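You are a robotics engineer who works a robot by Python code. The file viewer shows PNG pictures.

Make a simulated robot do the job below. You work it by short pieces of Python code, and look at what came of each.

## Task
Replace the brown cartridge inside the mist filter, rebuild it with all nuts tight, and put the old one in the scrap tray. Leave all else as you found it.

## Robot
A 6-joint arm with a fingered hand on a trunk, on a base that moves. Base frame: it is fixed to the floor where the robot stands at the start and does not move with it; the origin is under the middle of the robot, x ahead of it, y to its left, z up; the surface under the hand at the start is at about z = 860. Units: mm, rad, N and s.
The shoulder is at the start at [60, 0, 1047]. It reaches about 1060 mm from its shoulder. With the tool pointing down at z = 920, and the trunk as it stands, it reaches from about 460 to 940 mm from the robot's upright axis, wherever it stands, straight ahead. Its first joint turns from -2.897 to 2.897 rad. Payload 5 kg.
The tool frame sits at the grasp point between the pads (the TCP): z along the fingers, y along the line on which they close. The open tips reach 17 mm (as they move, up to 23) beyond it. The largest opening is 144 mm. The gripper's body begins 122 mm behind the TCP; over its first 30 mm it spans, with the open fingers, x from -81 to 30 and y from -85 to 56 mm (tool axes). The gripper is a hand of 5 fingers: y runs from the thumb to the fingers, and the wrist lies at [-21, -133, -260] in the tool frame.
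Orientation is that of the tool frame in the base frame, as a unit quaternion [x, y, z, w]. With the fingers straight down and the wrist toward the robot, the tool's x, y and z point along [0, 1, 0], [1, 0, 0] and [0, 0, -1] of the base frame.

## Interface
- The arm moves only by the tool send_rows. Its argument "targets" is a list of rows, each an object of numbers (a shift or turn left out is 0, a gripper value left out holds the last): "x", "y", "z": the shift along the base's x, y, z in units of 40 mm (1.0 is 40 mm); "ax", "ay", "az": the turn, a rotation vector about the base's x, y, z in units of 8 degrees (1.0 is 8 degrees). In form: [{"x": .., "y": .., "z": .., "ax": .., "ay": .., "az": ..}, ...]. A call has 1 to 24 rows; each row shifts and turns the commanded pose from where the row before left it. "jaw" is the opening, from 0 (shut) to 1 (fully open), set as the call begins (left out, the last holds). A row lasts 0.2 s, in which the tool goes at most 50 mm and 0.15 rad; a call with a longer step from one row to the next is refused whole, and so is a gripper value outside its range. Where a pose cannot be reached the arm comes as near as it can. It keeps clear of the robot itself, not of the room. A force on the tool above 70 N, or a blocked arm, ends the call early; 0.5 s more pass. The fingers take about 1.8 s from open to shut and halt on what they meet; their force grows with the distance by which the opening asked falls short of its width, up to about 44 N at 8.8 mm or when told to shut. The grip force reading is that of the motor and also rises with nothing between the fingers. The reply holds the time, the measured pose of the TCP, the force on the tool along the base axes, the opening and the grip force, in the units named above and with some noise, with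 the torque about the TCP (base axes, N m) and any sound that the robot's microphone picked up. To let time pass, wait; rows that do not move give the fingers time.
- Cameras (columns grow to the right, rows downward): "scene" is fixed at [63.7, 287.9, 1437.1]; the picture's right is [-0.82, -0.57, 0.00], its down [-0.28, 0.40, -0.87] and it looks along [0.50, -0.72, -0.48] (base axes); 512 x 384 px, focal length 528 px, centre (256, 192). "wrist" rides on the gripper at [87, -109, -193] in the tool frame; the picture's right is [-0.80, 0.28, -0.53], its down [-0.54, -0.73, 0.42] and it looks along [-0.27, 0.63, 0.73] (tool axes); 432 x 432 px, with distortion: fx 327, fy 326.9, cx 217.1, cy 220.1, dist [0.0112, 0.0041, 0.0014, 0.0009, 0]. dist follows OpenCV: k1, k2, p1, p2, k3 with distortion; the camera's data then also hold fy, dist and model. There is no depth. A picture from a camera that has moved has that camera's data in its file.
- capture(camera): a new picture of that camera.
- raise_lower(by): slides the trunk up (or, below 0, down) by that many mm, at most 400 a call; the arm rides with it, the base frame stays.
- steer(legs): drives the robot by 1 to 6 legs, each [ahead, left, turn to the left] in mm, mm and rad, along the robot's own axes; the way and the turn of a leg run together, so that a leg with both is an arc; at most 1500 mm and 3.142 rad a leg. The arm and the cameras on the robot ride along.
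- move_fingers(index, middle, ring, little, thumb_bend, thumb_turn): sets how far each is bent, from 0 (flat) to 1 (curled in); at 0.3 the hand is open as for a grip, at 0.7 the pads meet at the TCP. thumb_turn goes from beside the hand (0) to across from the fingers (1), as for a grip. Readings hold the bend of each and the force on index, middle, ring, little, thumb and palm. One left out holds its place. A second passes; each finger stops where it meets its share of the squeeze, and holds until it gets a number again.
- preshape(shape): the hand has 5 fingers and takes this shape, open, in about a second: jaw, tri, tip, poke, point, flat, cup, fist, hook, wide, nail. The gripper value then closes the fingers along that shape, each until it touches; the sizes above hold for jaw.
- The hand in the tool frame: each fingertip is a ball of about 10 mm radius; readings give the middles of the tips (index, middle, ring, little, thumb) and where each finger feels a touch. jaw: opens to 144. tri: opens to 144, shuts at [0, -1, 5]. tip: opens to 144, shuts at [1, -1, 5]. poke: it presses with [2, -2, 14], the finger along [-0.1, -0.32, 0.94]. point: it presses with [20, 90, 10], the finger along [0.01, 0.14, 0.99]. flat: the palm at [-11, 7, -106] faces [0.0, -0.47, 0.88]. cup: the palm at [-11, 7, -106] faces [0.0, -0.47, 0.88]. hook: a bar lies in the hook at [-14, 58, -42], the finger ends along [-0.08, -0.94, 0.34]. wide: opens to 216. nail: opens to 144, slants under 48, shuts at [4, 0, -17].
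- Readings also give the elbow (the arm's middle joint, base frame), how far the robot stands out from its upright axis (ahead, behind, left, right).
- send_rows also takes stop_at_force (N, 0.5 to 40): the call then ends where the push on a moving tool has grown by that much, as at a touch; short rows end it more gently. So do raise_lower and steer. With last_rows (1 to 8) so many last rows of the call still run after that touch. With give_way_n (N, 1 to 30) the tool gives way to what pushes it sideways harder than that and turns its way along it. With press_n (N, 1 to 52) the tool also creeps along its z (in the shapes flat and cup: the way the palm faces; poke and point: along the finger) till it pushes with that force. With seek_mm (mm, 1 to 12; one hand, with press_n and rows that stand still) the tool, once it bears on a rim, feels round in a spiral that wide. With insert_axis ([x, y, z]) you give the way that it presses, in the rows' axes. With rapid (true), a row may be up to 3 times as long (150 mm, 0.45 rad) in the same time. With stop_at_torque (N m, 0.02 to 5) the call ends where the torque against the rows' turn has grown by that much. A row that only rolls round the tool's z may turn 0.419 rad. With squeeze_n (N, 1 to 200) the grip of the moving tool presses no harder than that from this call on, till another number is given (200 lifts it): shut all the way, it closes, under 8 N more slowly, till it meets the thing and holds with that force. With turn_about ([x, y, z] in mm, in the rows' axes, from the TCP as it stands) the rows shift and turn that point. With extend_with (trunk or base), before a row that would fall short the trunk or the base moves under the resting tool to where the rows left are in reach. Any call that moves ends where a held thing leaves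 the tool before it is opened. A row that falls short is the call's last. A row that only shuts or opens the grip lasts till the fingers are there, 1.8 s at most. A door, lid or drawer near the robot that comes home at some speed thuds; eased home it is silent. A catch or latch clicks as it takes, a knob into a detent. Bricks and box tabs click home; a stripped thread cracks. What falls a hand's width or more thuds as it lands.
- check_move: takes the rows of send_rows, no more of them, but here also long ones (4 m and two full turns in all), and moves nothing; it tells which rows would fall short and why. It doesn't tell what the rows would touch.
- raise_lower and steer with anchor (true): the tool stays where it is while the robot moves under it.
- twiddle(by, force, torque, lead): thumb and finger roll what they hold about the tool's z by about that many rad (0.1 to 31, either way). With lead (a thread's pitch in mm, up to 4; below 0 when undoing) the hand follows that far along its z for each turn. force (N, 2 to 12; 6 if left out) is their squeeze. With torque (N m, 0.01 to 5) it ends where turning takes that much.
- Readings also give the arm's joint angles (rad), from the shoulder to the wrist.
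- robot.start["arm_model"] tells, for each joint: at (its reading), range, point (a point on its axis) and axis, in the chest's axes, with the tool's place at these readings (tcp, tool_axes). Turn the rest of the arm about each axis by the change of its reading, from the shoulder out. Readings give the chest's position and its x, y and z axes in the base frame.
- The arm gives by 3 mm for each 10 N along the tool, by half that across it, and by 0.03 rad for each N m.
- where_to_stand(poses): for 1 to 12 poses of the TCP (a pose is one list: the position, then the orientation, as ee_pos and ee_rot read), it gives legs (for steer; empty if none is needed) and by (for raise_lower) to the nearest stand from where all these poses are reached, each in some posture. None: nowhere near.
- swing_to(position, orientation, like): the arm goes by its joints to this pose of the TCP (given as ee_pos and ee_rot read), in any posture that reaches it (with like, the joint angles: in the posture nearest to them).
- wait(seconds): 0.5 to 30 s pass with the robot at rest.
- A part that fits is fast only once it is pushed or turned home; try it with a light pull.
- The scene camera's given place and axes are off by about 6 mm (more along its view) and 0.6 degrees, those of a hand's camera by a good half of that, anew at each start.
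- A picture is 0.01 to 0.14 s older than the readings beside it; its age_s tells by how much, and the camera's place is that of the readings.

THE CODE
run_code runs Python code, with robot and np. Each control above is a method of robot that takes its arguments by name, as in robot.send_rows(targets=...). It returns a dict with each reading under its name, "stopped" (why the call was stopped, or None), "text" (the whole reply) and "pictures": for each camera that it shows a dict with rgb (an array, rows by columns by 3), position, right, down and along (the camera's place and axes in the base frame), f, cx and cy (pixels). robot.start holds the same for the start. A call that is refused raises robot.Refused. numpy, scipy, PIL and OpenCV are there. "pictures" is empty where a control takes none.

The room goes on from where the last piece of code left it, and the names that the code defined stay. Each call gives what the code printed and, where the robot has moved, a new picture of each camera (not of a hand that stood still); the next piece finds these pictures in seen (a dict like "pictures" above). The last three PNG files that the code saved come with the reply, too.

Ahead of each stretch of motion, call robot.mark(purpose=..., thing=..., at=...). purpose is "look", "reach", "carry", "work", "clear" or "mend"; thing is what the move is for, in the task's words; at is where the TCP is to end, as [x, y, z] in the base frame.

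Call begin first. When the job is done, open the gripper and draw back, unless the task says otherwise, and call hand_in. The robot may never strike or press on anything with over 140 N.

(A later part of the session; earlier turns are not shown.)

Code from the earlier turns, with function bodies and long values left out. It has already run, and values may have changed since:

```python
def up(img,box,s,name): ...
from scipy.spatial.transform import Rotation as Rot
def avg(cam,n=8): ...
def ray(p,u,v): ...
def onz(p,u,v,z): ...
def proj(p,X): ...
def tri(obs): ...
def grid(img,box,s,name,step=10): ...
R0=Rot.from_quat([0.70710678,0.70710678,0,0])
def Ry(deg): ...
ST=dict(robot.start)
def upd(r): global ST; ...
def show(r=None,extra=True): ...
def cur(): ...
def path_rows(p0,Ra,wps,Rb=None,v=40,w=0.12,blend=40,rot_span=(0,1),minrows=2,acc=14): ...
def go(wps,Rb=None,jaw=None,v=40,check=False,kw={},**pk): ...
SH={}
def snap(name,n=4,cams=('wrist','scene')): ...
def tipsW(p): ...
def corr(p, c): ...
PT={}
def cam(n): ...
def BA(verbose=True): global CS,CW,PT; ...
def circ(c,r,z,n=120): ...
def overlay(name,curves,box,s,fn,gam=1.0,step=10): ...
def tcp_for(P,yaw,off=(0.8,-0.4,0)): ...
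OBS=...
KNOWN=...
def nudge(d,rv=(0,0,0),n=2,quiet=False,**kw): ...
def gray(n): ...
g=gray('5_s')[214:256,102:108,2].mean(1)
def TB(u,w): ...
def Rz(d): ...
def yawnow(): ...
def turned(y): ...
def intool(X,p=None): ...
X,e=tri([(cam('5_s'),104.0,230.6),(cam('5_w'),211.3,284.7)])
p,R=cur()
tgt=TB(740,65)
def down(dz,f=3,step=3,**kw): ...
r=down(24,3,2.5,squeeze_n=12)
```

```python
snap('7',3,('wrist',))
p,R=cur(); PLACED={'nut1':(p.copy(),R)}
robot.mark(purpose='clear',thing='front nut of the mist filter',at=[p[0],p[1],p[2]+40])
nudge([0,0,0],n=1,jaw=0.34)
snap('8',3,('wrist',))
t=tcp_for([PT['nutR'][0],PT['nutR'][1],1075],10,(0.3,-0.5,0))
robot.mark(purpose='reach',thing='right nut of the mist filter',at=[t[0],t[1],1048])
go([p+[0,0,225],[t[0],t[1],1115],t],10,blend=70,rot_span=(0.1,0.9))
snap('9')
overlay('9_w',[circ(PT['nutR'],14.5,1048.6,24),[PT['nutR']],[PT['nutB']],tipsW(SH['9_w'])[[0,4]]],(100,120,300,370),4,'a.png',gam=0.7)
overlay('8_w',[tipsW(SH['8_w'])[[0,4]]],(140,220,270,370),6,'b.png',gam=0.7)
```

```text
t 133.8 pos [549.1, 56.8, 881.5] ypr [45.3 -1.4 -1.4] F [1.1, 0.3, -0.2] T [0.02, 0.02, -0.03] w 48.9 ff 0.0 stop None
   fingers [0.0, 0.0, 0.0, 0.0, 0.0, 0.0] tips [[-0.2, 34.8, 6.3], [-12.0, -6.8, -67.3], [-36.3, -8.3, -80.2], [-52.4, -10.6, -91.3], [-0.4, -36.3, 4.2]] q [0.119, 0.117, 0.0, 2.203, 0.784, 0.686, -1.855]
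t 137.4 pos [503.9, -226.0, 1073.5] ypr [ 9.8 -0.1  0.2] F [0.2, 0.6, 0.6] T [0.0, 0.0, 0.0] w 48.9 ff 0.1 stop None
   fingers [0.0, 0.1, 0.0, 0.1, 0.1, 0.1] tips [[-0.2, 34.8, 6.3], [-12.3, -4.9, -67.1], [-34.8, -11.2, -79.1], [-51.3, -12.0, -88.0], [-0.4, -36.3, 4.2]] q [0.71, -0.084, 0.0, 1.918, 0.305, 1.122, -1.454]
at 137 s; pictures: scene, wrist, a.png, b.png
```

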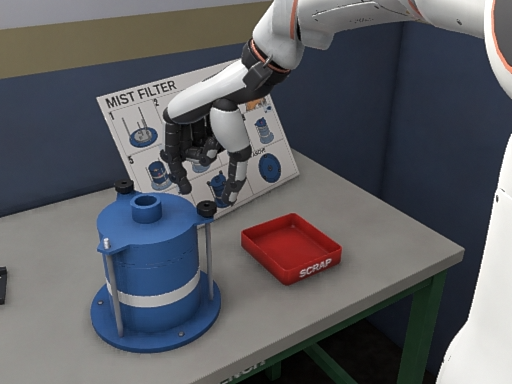

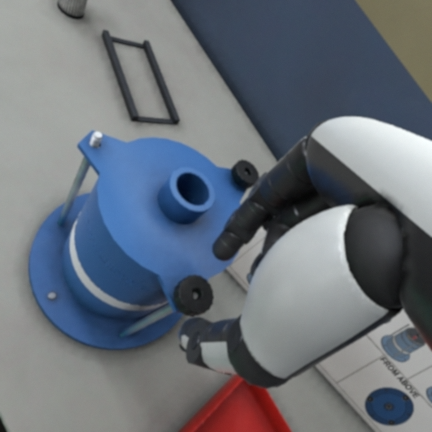

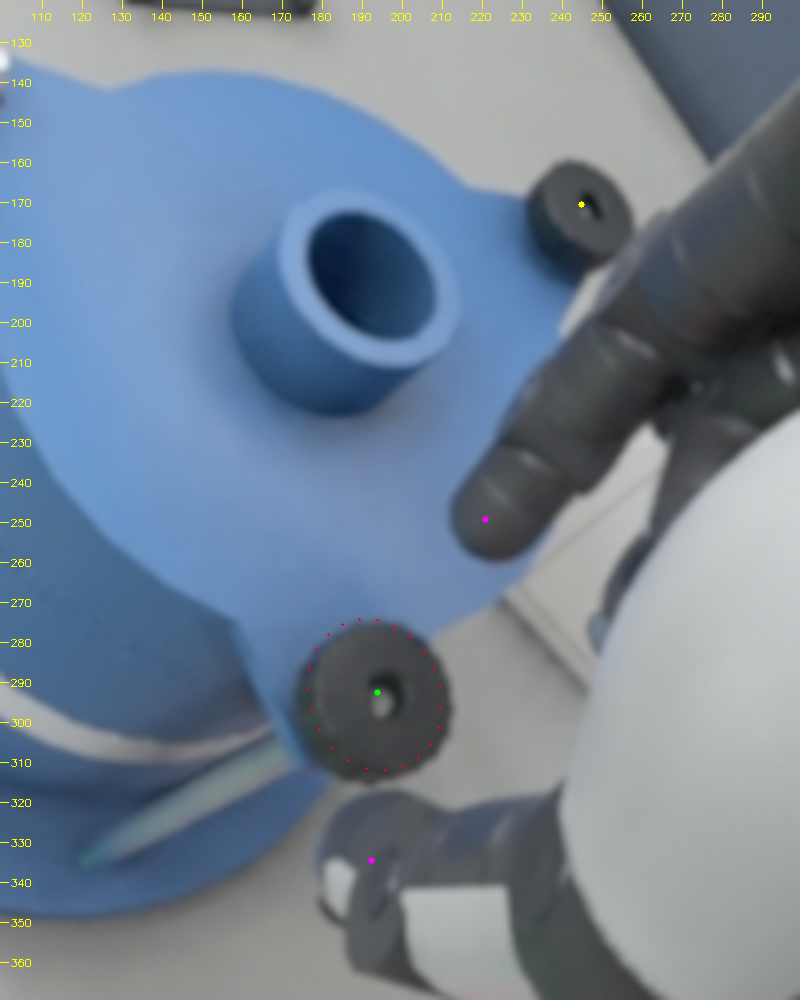

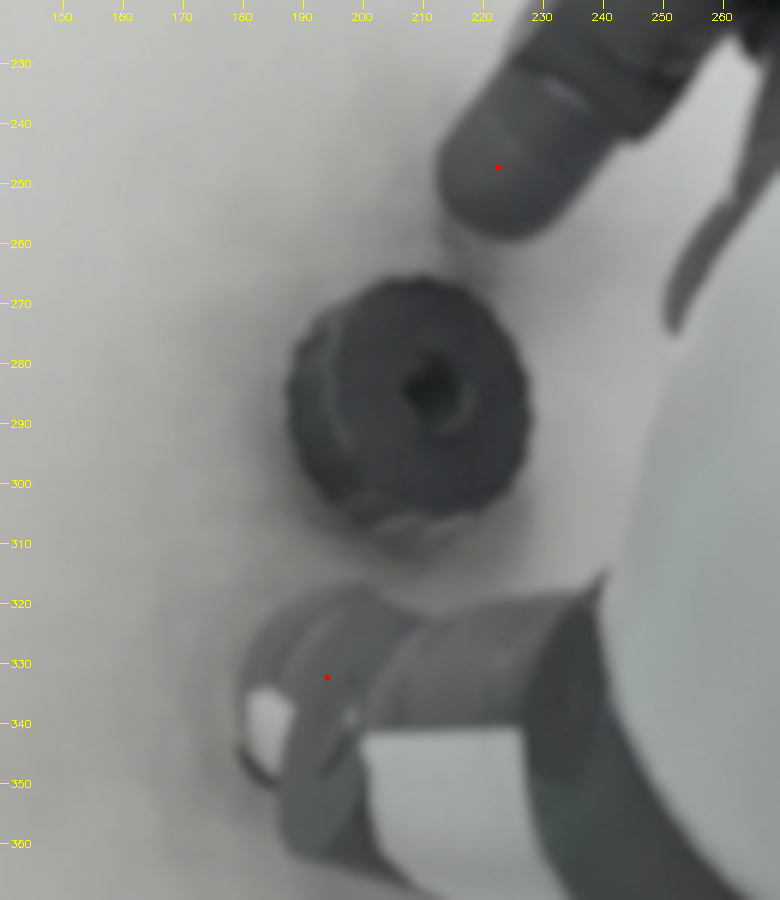

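```python
for n in SH:
    if n.endswith('w'):
        q=SH[n];Rt=Rot.from_quat(q['ee_rot']); M=np.stack([q['right'],q['down'],q['along']],1)
        rel=Rt.inv()*Rot.from_matrix(M)
        if n=='0_w': rel0=rel
        print(n,Rt.inv().apply(q['position']-q['ee_pos']),np.degrees((rel*rel0.inv()).as_rotvec()).round(2).tolist())
grid((255*(SH['9_w']['rgb']/255.)**.7).astype(np.uint8),(20,110,270,360),4,'a.png')
grid((255*(SH['9_s']['rgb']/255.)**.7).astype(np.uint8),(80,160,250,270),6,'b.png')
```

```text
0_w [  84.2 -110.6 -192.2] [0.0, 0.0, 0.0]
1_w [  87.  -110.6 -191.3] [-0.04, -0.04, -0.19]
2_w [  86.5 -109.8 -192.1] [-0.07, -0.1, -0.01]
3_w [  86.5 -111.1 -191.8] [0.0, -0.16, -0.12]
4_w [  86.  -110.7 -191.5] [-0.16, 0.01, 0.08]
5_w [  88.3 -110.6 -191. ] [0.06, -0.06, -0.0]
6_w [  88.2 -111.2 -191.5] [-0.08, -0.18, -0.12]
7_w [  85.3 -111.1 -191.7] [0.02, -0.08, -0.05]
8_w [  85.2 -111.1 -191.8] [0.05, -0.07, -0.06]
9_w [  85.1 -109.7 -193.3] [-0.0, -0.0, 0.06]
at 137 s; pictures: a.png, b.png
```

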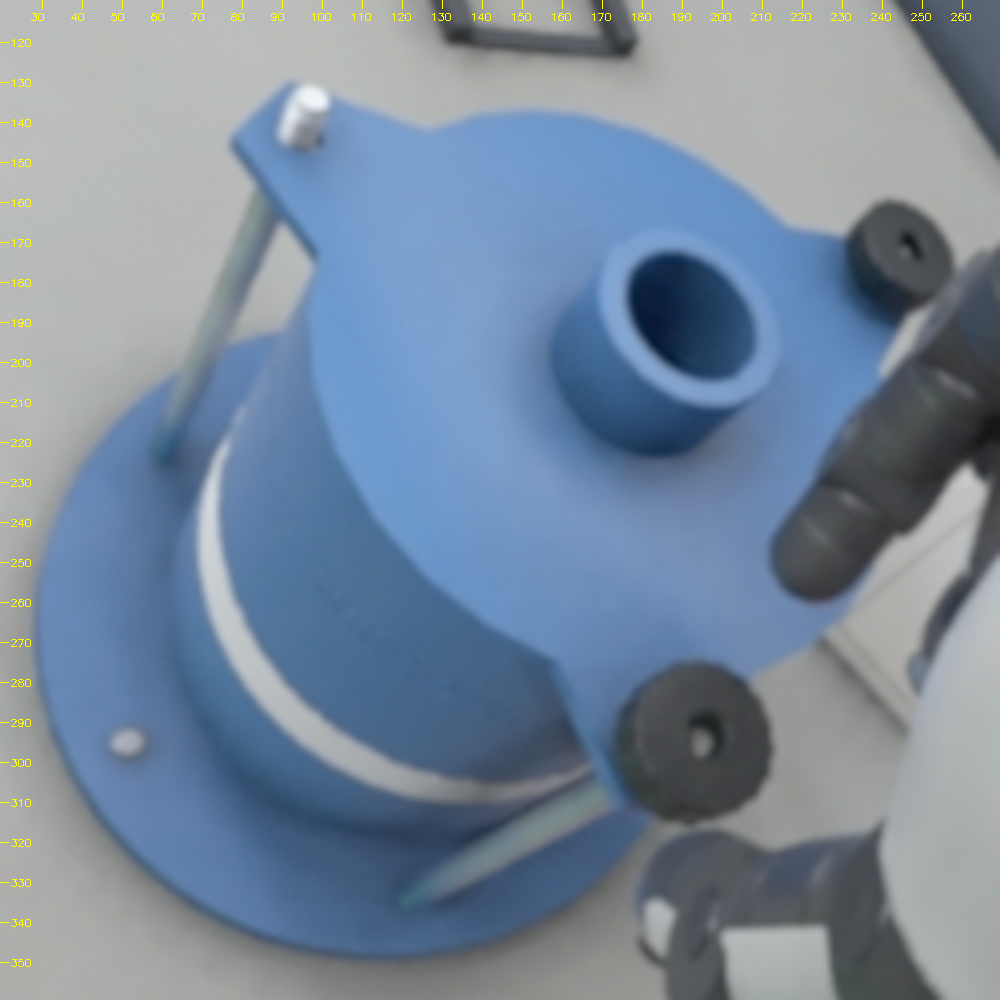

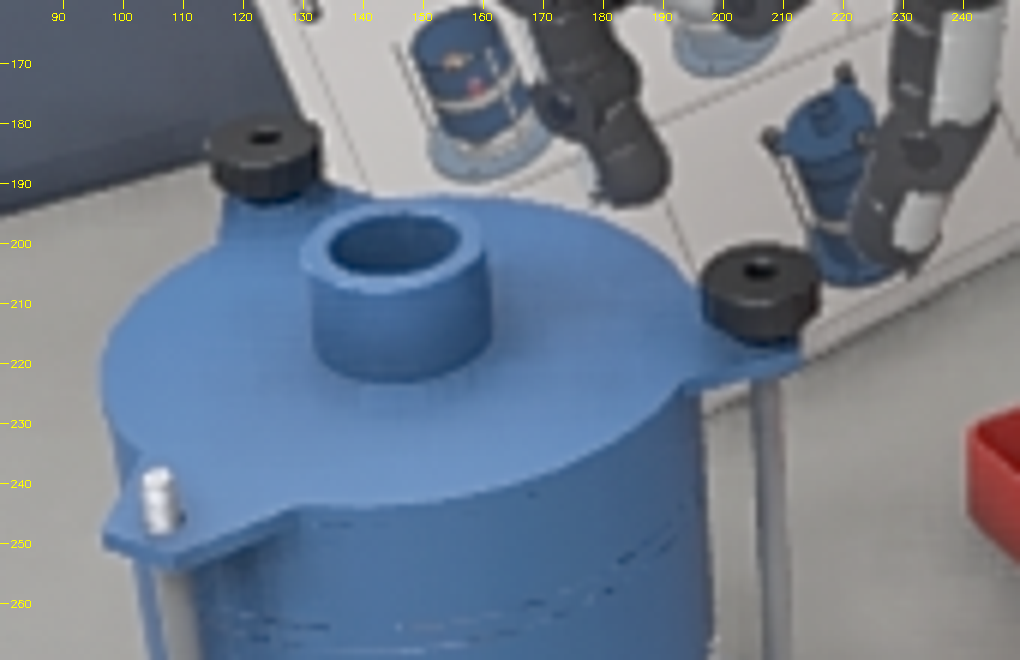

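```python
OBS+=[('nutR','9_w',195.6,293.2),('nutB','9_w',245.8,170.8),('spig','9_w',191.7,188.3),('bolt','9_w',51.4,294.8),('rodR','9_w',121.5,333.8),('rodF','9_w',60.3,222.3),
('nutF','3_w',211.0,286.2),('tipF','9_w',97.4,134.2),('tipF','9_s',105.6,238.3),('tipF','1_w',165.8,320.7)]
KNOWN+=[('9_s',tipsW(SH['9_w'])[0],184.5,186.8,0.8)]
for n in SH:
    if n.endswith('w'): SH[n]['given']={k:np.array(SH[n][k]) for k in('position','right','down','along')}
rels=[Rot.from_quat(SH[n]['ee_rot']).inv()*Rot.from_matrix(np.stack([SH[n]['given'][k] for k in('right','down','along')],1)) for n in SH if n.endswith('w')]
MREL=Rot.concatenate(rels).mean(); MPOS=np.array([86.3,-110.7,-191.8])
def setmode(a):
    # a=0: given camera pose, a=1: from the hand reading
    for n in SH:
        if n.endswith('w'):
            q=SH[n]
            if 'given' not in q: q['given']={k:np.array(q[k]) for k in('position','right','down','along')}
            Rt=Rot.from_quat(q['ee_rot']); M=(Rt*MREL).as_matrix()
            q['position']=(1-a)*q['given']['position']+a*(q['ee_pos']+Rt.apply(MPOS))
KN0=KNOWN
for a in (0,0.5,1):
    setmode(a); print('mode',a); BA()
```

```text
mode 0
CS [0.62, -0.87, 0.6, 0.25, 0.36, -0.1] CW [-1.64, 2.03, 2.16, -0.26, 0.2, -0.23] rms 0.54 max 1.3
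bolt [ 491.6 -138.8  869.6] [1.3 1.  2.1]
nutB [ 655.4 -205.3 1048. ] [2.4 1.5 2. ]
nutF [ 561.3  -84.3 1047.8] [1.3 0.7 1.4]
nutR [ 504.2 -226.1 1048. ] [1.2 1.  1.4]
rodF [564.2 -86.3 866.5] [1.6 1.  2.2]
rodR [ 505.6 -228.3  867. ] [1.5 1.3 2.2]
spig [ 574.4 -172.7 1056.8] [1.5 1.  1.6]
tipF [ 562.4  -85.4 1042.6] [1.3 0.8 1.4]
mode 0.5
CS [-0.09, -0.89, 1.57, 0.23, 0.39, -0.06] CW [-1.3, 1.54, 2.43, -0.25, 0.1, -0.11] rms 0.46 max 1.2
bolt [ 490.8 -137.7  871.2] [1.3 1.  2.1]
nutB [ 653.7 -204.2 1048.7] [2.4 1.5 2. ]
nutF [ 561.   -83.9 1048.2] [1.3 0.7 1.4]
nutR [ 503.4 -224.9 1048.7] [1.2 1.  1.4]
rodF [563.2 -85.4 868.1] [1.6 1.  2.2]
rodR [ 504.6 -226.7  868.5] [1.5 1.3 2.2]
spig [ 573.8 -172.  1057.1] [1.5 1.  1.6]
tipF [ 561.8  -84.8 1043.1] [1.3 0.8 1.4]
mode 1
CS [-0.8, -0.91, 2.53, 0.21, 0.42, -0.02] CW [-0.94, 1.03, 2.71, -0.25, -0.01, 0.01] rms 0.48 max 1.2
bolt [ 490.1 -136.6  872.7] [1.3 1.  2.1]
nutB [ 652.1 -203.2 1049.4] [2.4 1.4 2. ]
nutF [ 560.8  -83.5 1048.6] [1.3 0.7 1.4]
nutR [ 502.6 -223.7 1049.3] [1.2 1.  1.3]
rodF [562.2 -84.5 869.7] [1.6 0.9 2.2]
rodR [ 503.7 -225.1  870.1] [1.5 1.3 2.2]
spig [ 573.3 -171.2 1057.5] [1.5 1.  1.5]
tipF [ 561.3  -84.3 1043.6] [1.3 0.8 1.4]
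at 137 s; pictures: none, as the robot has not moved
```

```python
setmode(0.5); BA(False)
_snap=snap
def snap(name,n=4,cams=('wrist','scene')):
    p=_snap(name,n,cams); setmode(0.5); return p
go(tcp_for([PT['nutR'][0],PT['nutR'][1],1048.0],10,(0.3,-0.5,0)),10,v=12,kw=dict(stop_at_force=6))
snap('10',3,('wrist',))
if not ST['stopped']:
    robot.mark(purpose='work',thing='right nut of the mist filter',at=[PT['nutR'][0],PT['nutR'][1],1057])
    r=upd(robot.twiddle(by=-31,lead=-1.25,force=8)); print(r['text'])
    snap('11')
    overlay('11_w',[circ(PT['nutR'],14.5,1048.6,24),tipsW(SH['11_w'])[[0,4]]],(140,220,270,370),6,'a.png',gam=0.7)
    overlay('11_s',[circ(PT['nutR'],14.5,1048.6,24),tipsW(SH['11_w'])[[0,4]]],(150,160,270,250),8,'b.png',gam=0.7)
```

```text
t 138.8 pos [504.3, -225.6, 1048.8] ypr [ 9.8  0.3 -0.2] F [0.2, 0.3, 1.1] T [0.04, -0.05, 0.0] w 48.9 ff 0.0 stop None
   fingers [1.0, 0.0, 0.1, 0.0, 0.0, 0.0] tips [[-0.2, 34.8, 6.3], [-12.3, -4.9, -67.1], [-36.7, -9.6, -79.3], [-51.3, -12.0, -88.0], [-0.4, -36.3, 4.2]] q [0.702, -0.072, 0.0, 1.963, 0.337, 1.059, -1.463]
clock: 216.2
ee_pos: [504.5, -225.9, 1055.5]
ee_rot: [0.174, 0.985, -0.002, 0.009]
wrist_force: [-0.2, 0.3, 0.1]
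mean force: [0.12, 0.24, 0.26]
torque: [-0.02, 0.01, 0.02]
width: 29.7
finger_force: 0.0
shape: tip
bend: [0.6, 0.93, 0.95, 0.97, 0.61, 1.0]
finger forces: [0.0, 0.0, 0.0, 0.1, 0.0, 0.0]
fingertips: [[0.2, 26.6, 6.0], [-12.1, -5.7, -67.7], [-36.7, -9.6, -79.3], [-52.1, -10.5, -90.0], [-0.1, -26.6, 3.6]]
joint angles: [0.712, 0.288, 0.0, 1.518, -0.017, 1.922, -2.632]
elbow: [165.5, -90.6, 1374.8]
trunk travel left (down, up): [-456.0, 134.0]
robot x, y, heading: [-2.3, -0.9, 0.001]
stands out: [597.0, 319.0, 319.0, 424.0]
chest position: [1.2, -1.2, 1046.1]
chest axes: [[1.0, 0.0, -0.0008], [0.0, 1.0, 0.0004], [0.0008, -0.0004, 1.0]]
fingers rolled: -13.614
strokes: 5
at 216 s; pictures: scene, wrist, a.png, b.png
```

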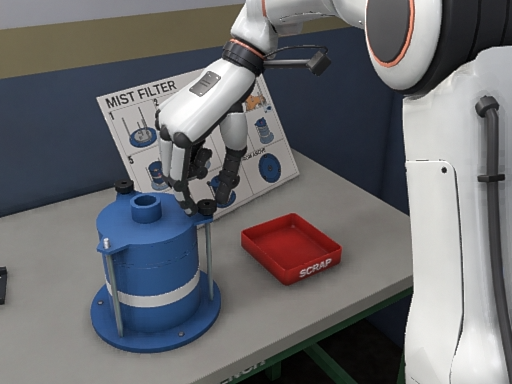

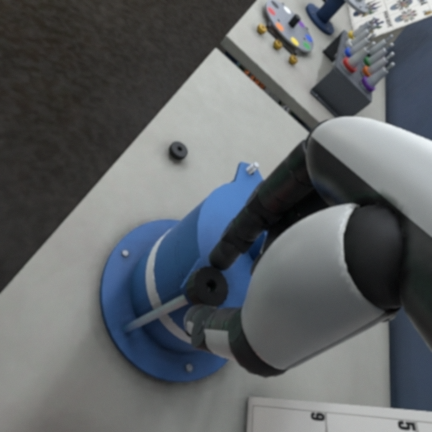

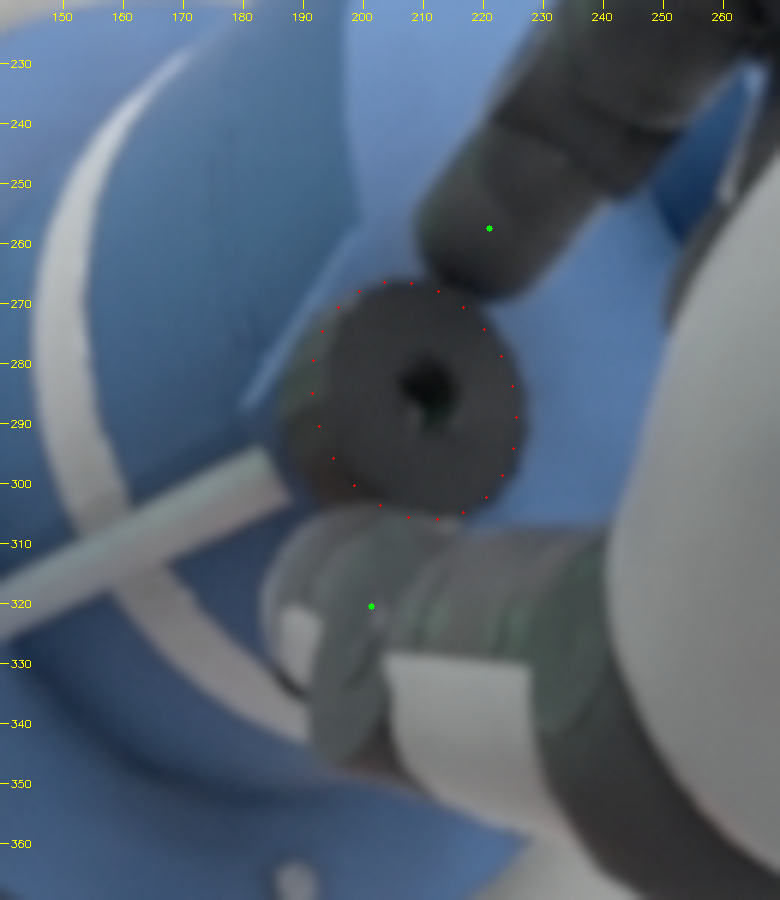

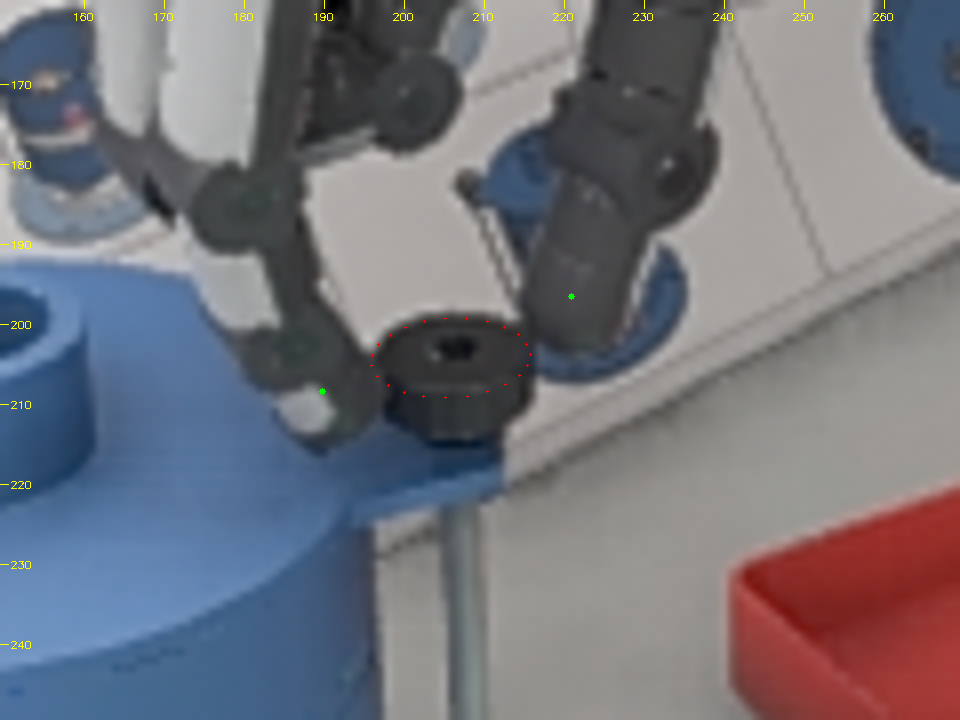

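```python
nudge([-0.5,0.5,-5],stop_at_force=6)
r=upd(robot.twiddle(by=-31,lead=-1.0,force=8)); show(r); print(r['text'].split('\n')[-3:])
snap('12')
overlay('12_w',[circ(PT['nutR'],14.5,1048.6,24),tipsW(SH['12_w'])[[0,4]]],(140,220,270,370),6,'a.png',gam=0.7)
overlay('12_s',[circ(PT['nutR'],14.5,1048.6,24),tipsW(SH['12_w'])[[0,4]]],(150,160,270,250),8,'b.png',gam=0.7)
```

```text
t 217.0 pos [504.8, -225.8, 1049.9] ypr [70.  -1.  -0.4] F [-0.6, 0.7, 0.2] T [0.0, 0.04, -0.01] w 29.7 ff 0.0 stop None
   fingers [0.0, 0.0, 0.0, 0.0, 0.0, 0.1] tips [[0.2, 26.6, 6.0], [-12.1, -5.7, -67.7], [-36.7, -9.6, -79.3], [-51.3, -11.7, -87.8], [-0.1, -26.6, 3.6]] q [0.712, 0.29, 0.0, 1.531, -0.01, 1.908, -2.632]
t 282.7 pos [504.8, -224.1, 1056.1] ypr [70.  -1.6  0.1] F [0.5, -0.3, 1.0] T [0.01, 0.02, 0.0] w 25.7 ff 8.3 stop it has come off its thread and is still held
   fingers [8.2, 0.1, 0.0, 0.1, 8.0, 0.0] tips [[0.7, 20.5, 5.8], [-12.0, -4.4, -83.3], [-35.7, -7.2, -93.5], [-51.7, -8.2, -99.5], [-0.1, -24.6, 4.2]] q [0.716, 0.283, 0.0, 1.529, -0.002, 1.918, -2.642]
['fingers rolled: -6.283', 'strokes: 6', 'stopped: it has come off its thread and is still held']
at 283 s; pictures: scene, wrist, a.png, b.png
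```

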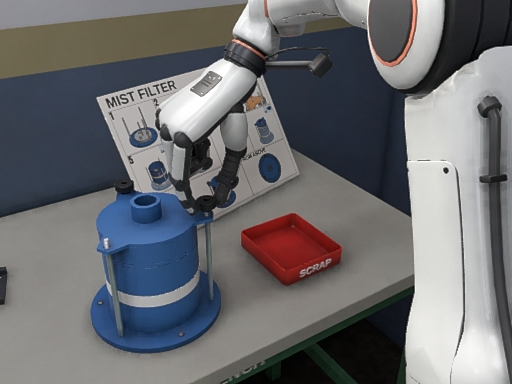

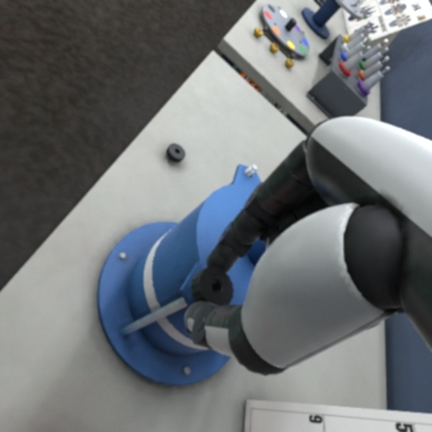

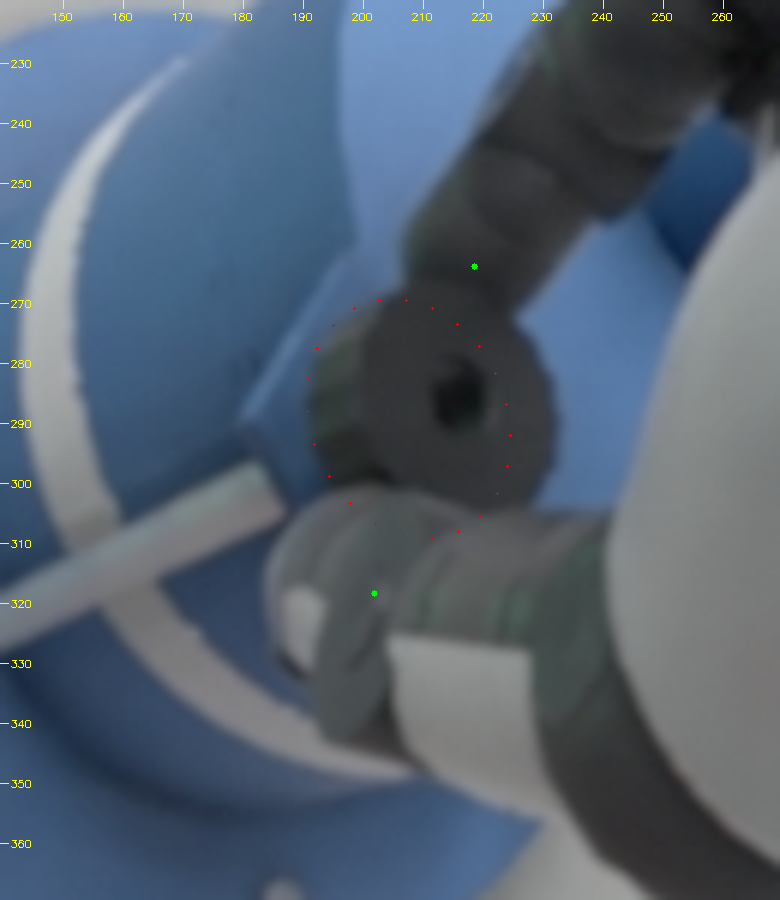

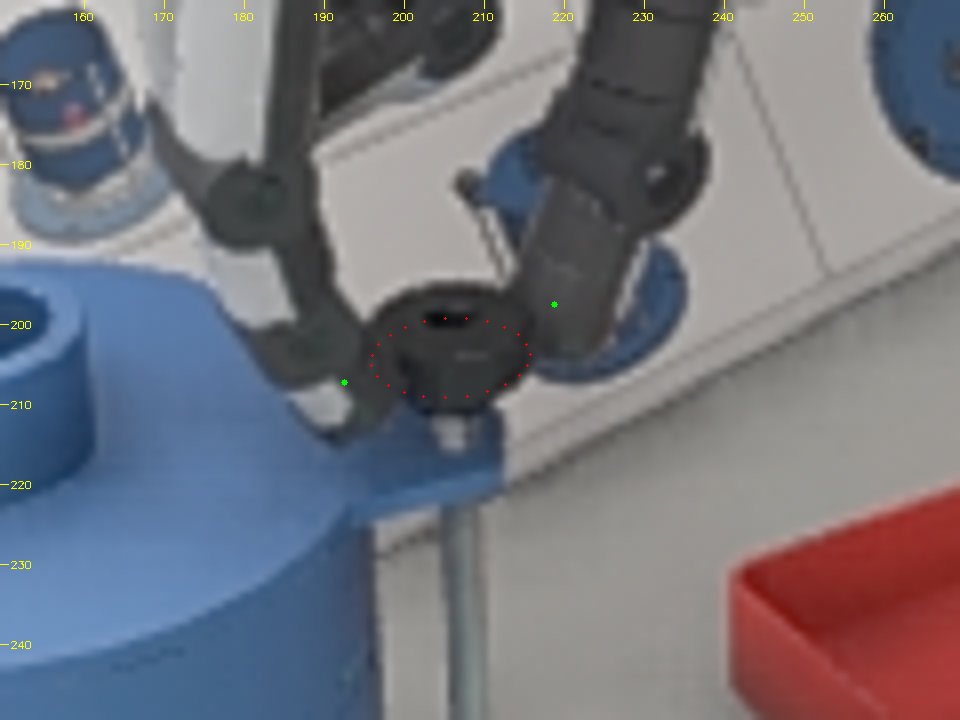

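```python
X,e=tri([(cam('12_s'),205.2,199.2),(cam('12_w'),215.8,285.6)]); print(X,e,intool(X))
def park_nut(key,tgt,thing,ztouch,yaw=40):
    p,R=cur()
    robot.mark(purpose='carry',thing=thing,at=[tgt[0],tgt[1],ztouch])
    go(p+[0,0,14],v=8,kw=dict(stop_at_force=5,squeeze_n=12))
    if ST['stopped']: return
    go([[p[0],p[1],1112],[tgt[0],tgt[1],1112],[tgt[0],tgt[1],ztouch+10]],turned(yaw),blend=60,rot_span=(0.05,0.8))
    if ST['stopped']: return
    down(16,3,2.5)
    snap(key+'a',3,('wrist',))
park_nut('nut2',TB(795,65),'right nut of the mist filter',860+16+intool(X)[2])
```

```text
[ 504.2 -224.8 1056.9] [0.2, 0.2] [ 0.3 -0.8 -0.9]
t 283.7 pos [504.8, -224.1, 1071.0] ypr [70.  -1.6  0.1] F [-0.7, -0.1, -0.1] T [0.01, 0.0, -0.02] w 23.9 ff 11.8 stop None
   fingers [11.1, 0.0, 0.2, 0.0, 10.7, 0.1] tips [[0.7, 20.5, 5.8], [-12.0, -4.4, -83.3], [-35.9, -5.6, -93.4], [-51.7, -8.2, -99.5], [-0.6, -24.0, 3.9]] q [0.716, 0.276, 0.0, 1.503, -0.021, 1.958, -2.641]
t 287.9 pos [568.3, 104.3, 884.5] ypr [39.9 -1.6 -0.9] F [-0.7, 0.8, 0.2] T [0.01, 0.01, -0.01] w 23.9 ff 12.3 stop None
   fingers [10.7, 0.0, 0.1, 0.0, 10.2, 0.0] tips [[0.7, 20.5, 5.8], [-12.0, -4.4, -83.3], [-35.9, -5.6, -93.4], [-51.7, -8.2, -99.5], [0.9, -23.6, 4.0]] q [-0.017, 0.122, 0.0, 2.194, 0.834, 0.531, -1.634]
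t 289.4 pos [568.0, 104.6, 877.4] ypr [39.9 -1.5 -0.9] F [0.2, -0.4, 0.6] T [0.02, -0.02, -0.01] w 25.3 ff 11.3 stop stopped in row 5: the force on the tool changed by as much as was asked; the commanded pose now lies on the row's line, as far along as the tool got
   fingers [11.9, 0.1, 0.0, 0.0, 11.6, 0.0] tips [[1.3, 21.0, 5.1], [-12.0, -4.4, -83.3], [-35.9, -5.6, -93.4], [-51.7, -8.2, -99.5], [-0.6, -24.0, 3.9]] q [-0.017, 0.136, 0.0, 2.194, 0.86, 0.522, -1.658]
at 289 s; pictures: scene, wrist
```

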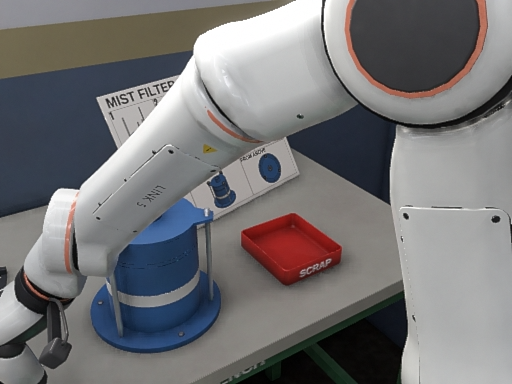

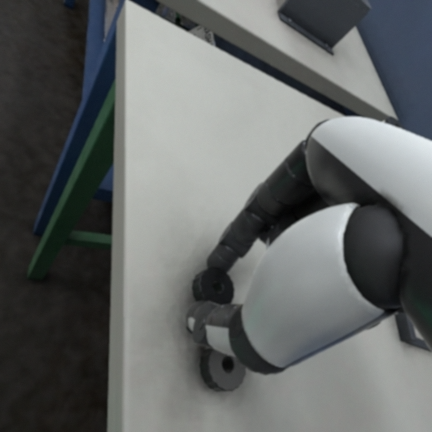

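```python
def release_and_go(key,thing,nxt,yaw,thing2,jaw1=0.26,jaw2=0.34,zc=1112):
    p,R=cur(); PLACED[key]=(p.copy(),R)
    robot.mark(purpose='clear',thing=thing,at=[p[0],p[1],p[2]+40])
    nudge([0,0,0],n=1,jaw=jaw1)
    snap(key+'b',3,('wrist',))
    robot.mark(purpose='reach',thing=thing2,at=list(map(float,nxt)))
    go([[p[0],p[1],zc],[nxt[0],nxt[1],max(zc,nxt[2])],nxt],yaw,blend=70,rot_span=(0.1,0.9))
t=tcp_for([PT['nutB'][0],PT['nutB'][1],1072],20,(0.3,-0.5,0))
release_and_go('nut2','right nut of the mist filter',t,20,'back nut of the mist filter')
snap('13')
overlay('13_w',[circ(PT['nutB'],14.5,1048.6,24),[PT['nutB']],tipsW(SH['13_w'])[[0,4]]],(140,220,270,370),6,'a.png',gam=0.7)
overlay('nut2b_w',[tipsW(SH['nut2b_w'])[[0,4]]],(140,220,270,410),5,'b.png',gam=0.7)
```

```text
t 290.9 pos [568.1, 104.5, 877.5] ypr [39.9 -1.5 -0.9] F [0.1, 0.7, -0.3] T [0.01, 0.02, 0.01] w 37.8 ff 0.1 stop None
   fingers [0.1, 0.0, 0.0, 0.0, 0.3, 0.0] tips [[-0.2, 29.5, 5.5], [-11.6, -5.1, -71.6], [-35.1, -11.3, -81.1], [-51.7, -10.9, -88.9], [0.2, -31.2, 3.9]] q [-0.016, 0.136, 0.0, 2.194, 0.86, 0.522, -1.658]
t 294.7 pos [654.7, -204.4, 1072.3] ypr [20.1  0.1  0.1] F [0.2, -0.3, 1.6] T [0.0, -0.01, 0.0] w 38.0 ff 0.0 stop None
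   fingers [0.0, 0.0, 0.0, 0.0, 0.1, 0.1] tips [[-0.2, 29.5, 5.5], [-11.6, -4.8, -67.8], [-34.5, -9.7, -78.9], [-50.9, -11.6, -88.3], [0.2, -31.2, 3.9]] q [0.518, 0.286, 0.0, 1.484, 0.255, 1.176, -1.415]
at 295 s; pictures: scene, wrist, a.png, b.png
```

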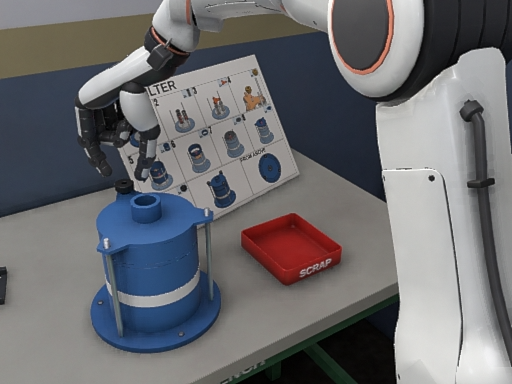

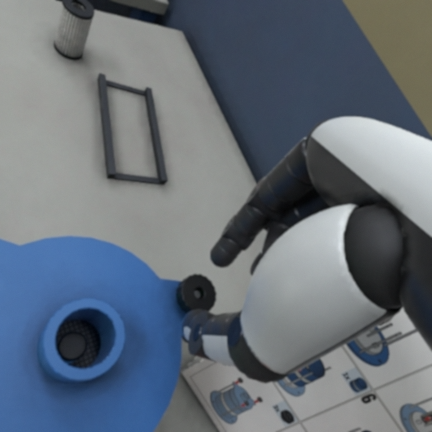

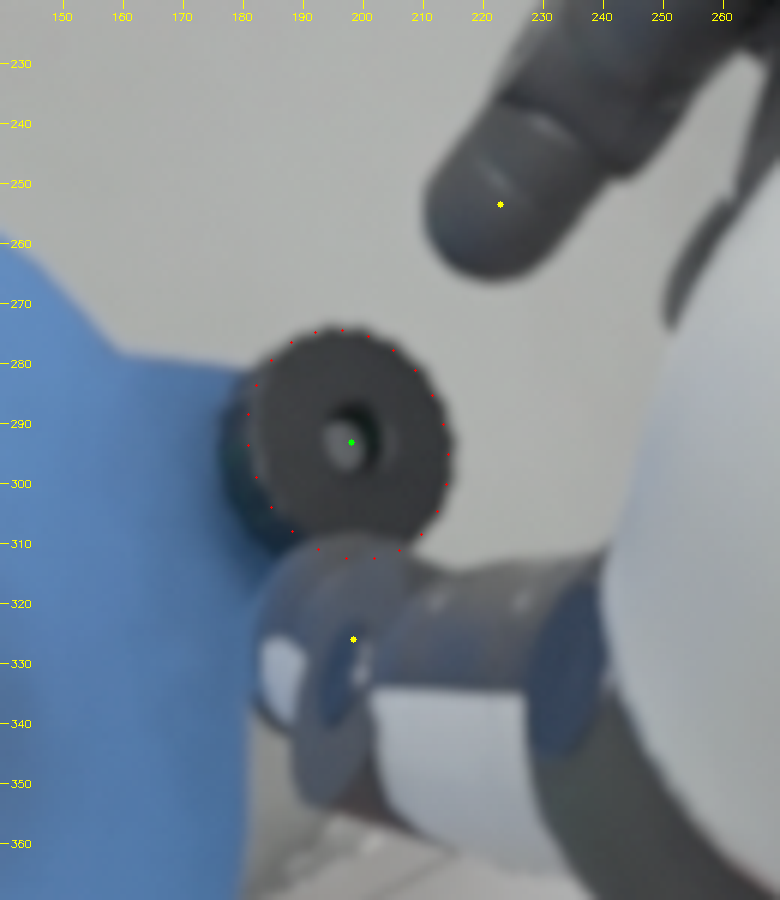

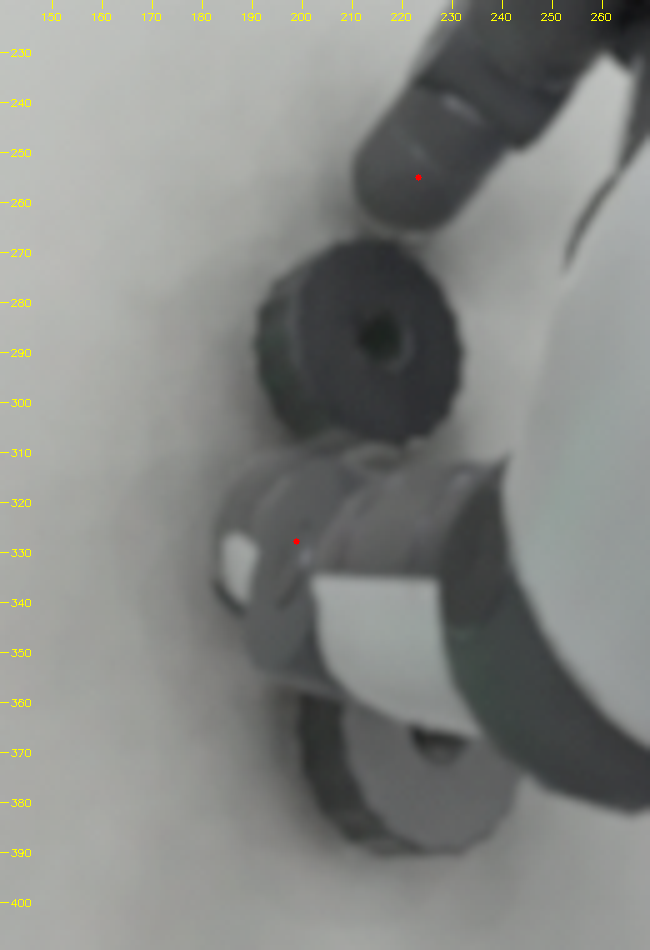

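```python
OBS+=[('nutB','13_w',198.3,292.6)]; BA(False); print(PT['nutB'])
go(tcp_for([PT['nutB'][0],PT['nutB'][1],1048.5],20,(0.3,-0.5,0)),20,v=12,jaw=0.3,kw=dict(stop_at_force=6))
if not ST['stopped']:
    robot.mark(purpose='work',thing='back nut of the mist filter',at=[PT['nutB'][0],PT['nutB'][1],1057])
    r=upd(robot.twiddle(by=-31,lead=-1.0,force=8)); show(r); print(r['text'].split('\n')[-3:])
    snap('14')
    overlay('14_w',[circ(PT['nutB'],14.5,1048.6,24),tipsW(SH['14_w'])[[0,4]]],(140,220,270,370),6,'a.png',gam=0.7)
    overlay('14_s',[circ(PT['nutB'],14.5,1048.6,24),tipsW(SH['14_w'])[[0,4]]],(70,140,190,230),8,'b.png',gam=0.7)
```

```text
[ 654.1 -204.3 1048.5]
t 296.1 pos [654.3, -203.7, 1050.4] ypr [20.1 -0.1 -0.1] F [0.6, 0.5, 0.9] T [0.0, 0.04, 0.01] w 42.2 ff 0.1 stop None
   fingers [0.0, 0.0, 0.0, 0.1, 0.0, 0.0] tips [[-0.1, 31.4, 5.9], [-11.6, -4.8, -67.8], [-34.5, -9.7, -78.9], [-50.9, -11.6, -88.3], [0.7, -33.2, 3.7]] q [0.517, 0.293, 0.0, 1.529, 0.291, 1.122, -1.431]
t 376.5 pos [656.5, -204.4, 1053.6] ypr [70.1 -2.9  0.7] F [-0.7, 0.8, -0.1] T [0.01, 0.01, -0.01] w 35.7 ff 0.0 stop None
   fingers [0.0, 0.0, 0.1, 0.1, 0.1, 0.0] tips [[-0.1, 27.6, 6.3], [-11.6, -4.8, -67.8], [-34.5, -9.7, -78.9], [-50.9, -11.6, -88.3], [-1.0, -28.0, 3.9]] q [0.548, 0.625, 0.0, 1.038, 0.038, 1.934, -2.44]
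['chest axes: [[1.0, 0.0, -0.0013], [0.0, 1.0, 0.0005], [0.0013, -0.0005, 1.0]]', 'fingers rolled: -13.439', 'strokes: 5']
at 377 s; pictures: scene, wrist, a.png, b.png
```

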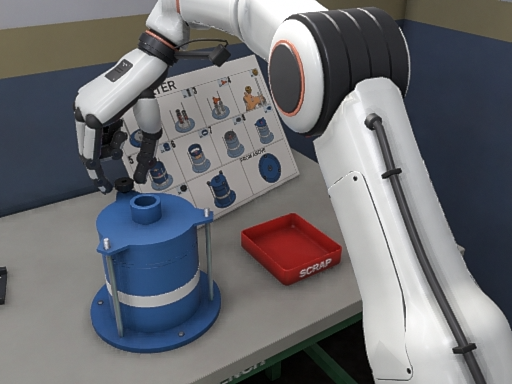

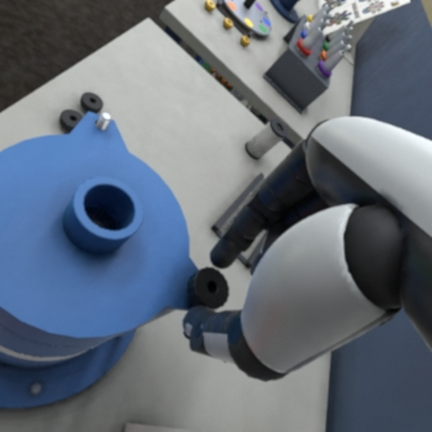

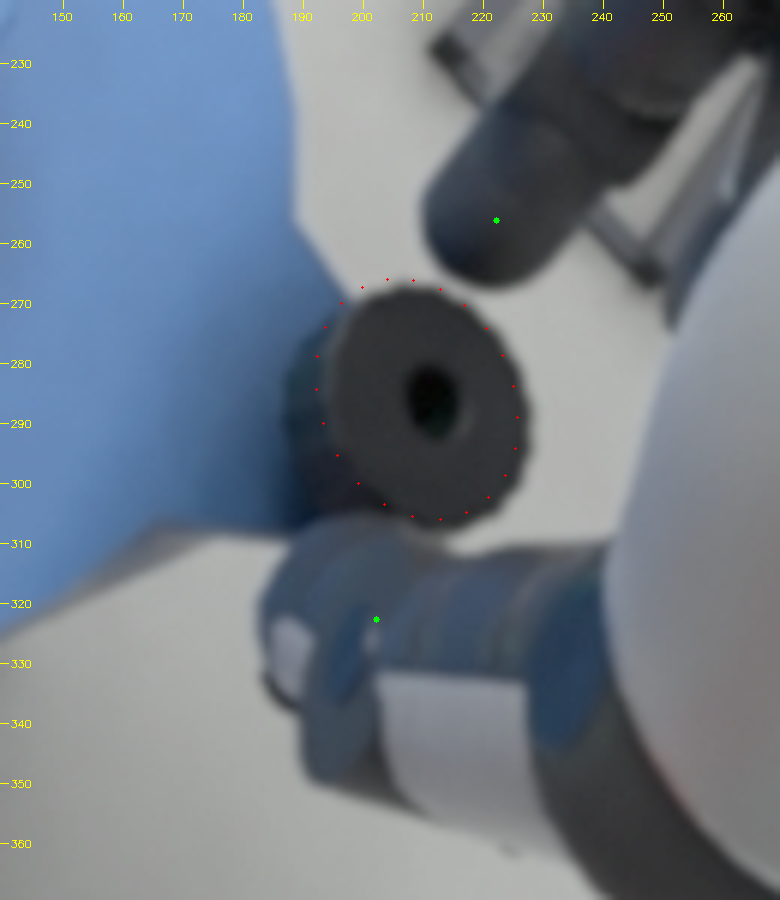

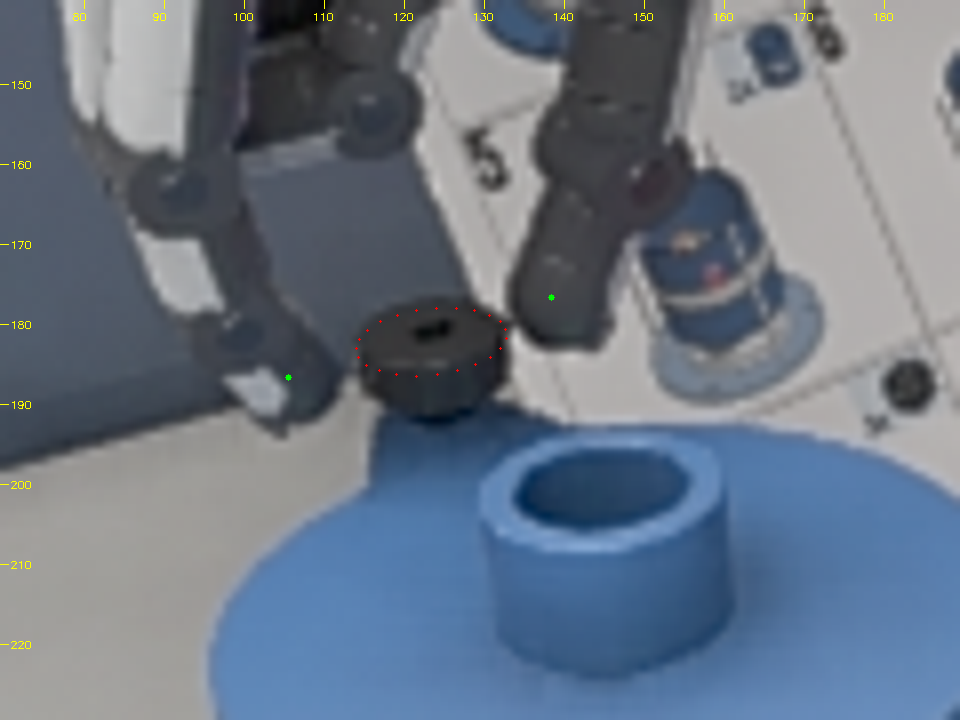

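```python
go(tcp_for([PT['nutB'][0],PT['nutB'][1],1050.5],15,(0.3,-0.5,0)),15,jaw=0.29,w=0.14)
r=upd(robot.twiddle(by=-12,lead=-1.0,force=8)); show(r); print(r['text'].split('\n')[-3:])
snap('15')
overlay('15_w',[circ(PT['nutB'],14.5,1048.6,24),tipsW(SH['15_w'])[[0,4]]],(140,220,270,370),6,'a.png',gam=0.7)
overlay('15_s',[circ(PT['nutB'],14.5,1048.6,24),tipsW(SH['15_w'])[[0,4]]],(70,140,190,230),8,'b.png',gam=0.7)
```

```text
t 378.8 pos [653.6, -204.6, 1050.5] ypr [15.1  0.1 -0.3] F [0.3, -0.8, 1.0] T [0.01, 0.03, 0.0] w 39.1 ff 0.0 stop None
   fingers [0.1, 0.0, 0.0, 0.0, 0.0, 0.0] tips [[-0.4, 30.3, 6.1], [-11.6, -4.8, -67.8], [-34.5, -9.7, -78.9], [-51.7, -11.5, -87.7], [-0.5, -32.2, 5.4]] q [0.501, 0.262, 0.0, 1.566, 0.276, 1.047, -1.307]
t 418.8 pos [654.0, -207.3, 1058.6] ypr [65.3 -0.9 -0.2] F [0.9, -0.7, -0.5] T [-0.02, -0.01, -0.01] w 24.5 ff 8.2 stop it has come off its thread and is still held
   fingers [6.9, 0.0, 0.0, 0.0, 6.5, 0.0] tips [[-0.3, 23.0, 6.1], [-12.0, -3.1, -82.9], [-35.0, -6.0, -93.0], [-51.6, -7.2, -100.0], [0.3, -21.9, 4.1]] q [0.546, 0.606, 0.0, 1.049, 0.04, 1.894, -2.33]
['fingers rolled: -7.156', 'strokes: 3', 'stopped: it has come off its thread and is still held']
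at 419 s; pictures: scene, wrist, a.png, b.png
```

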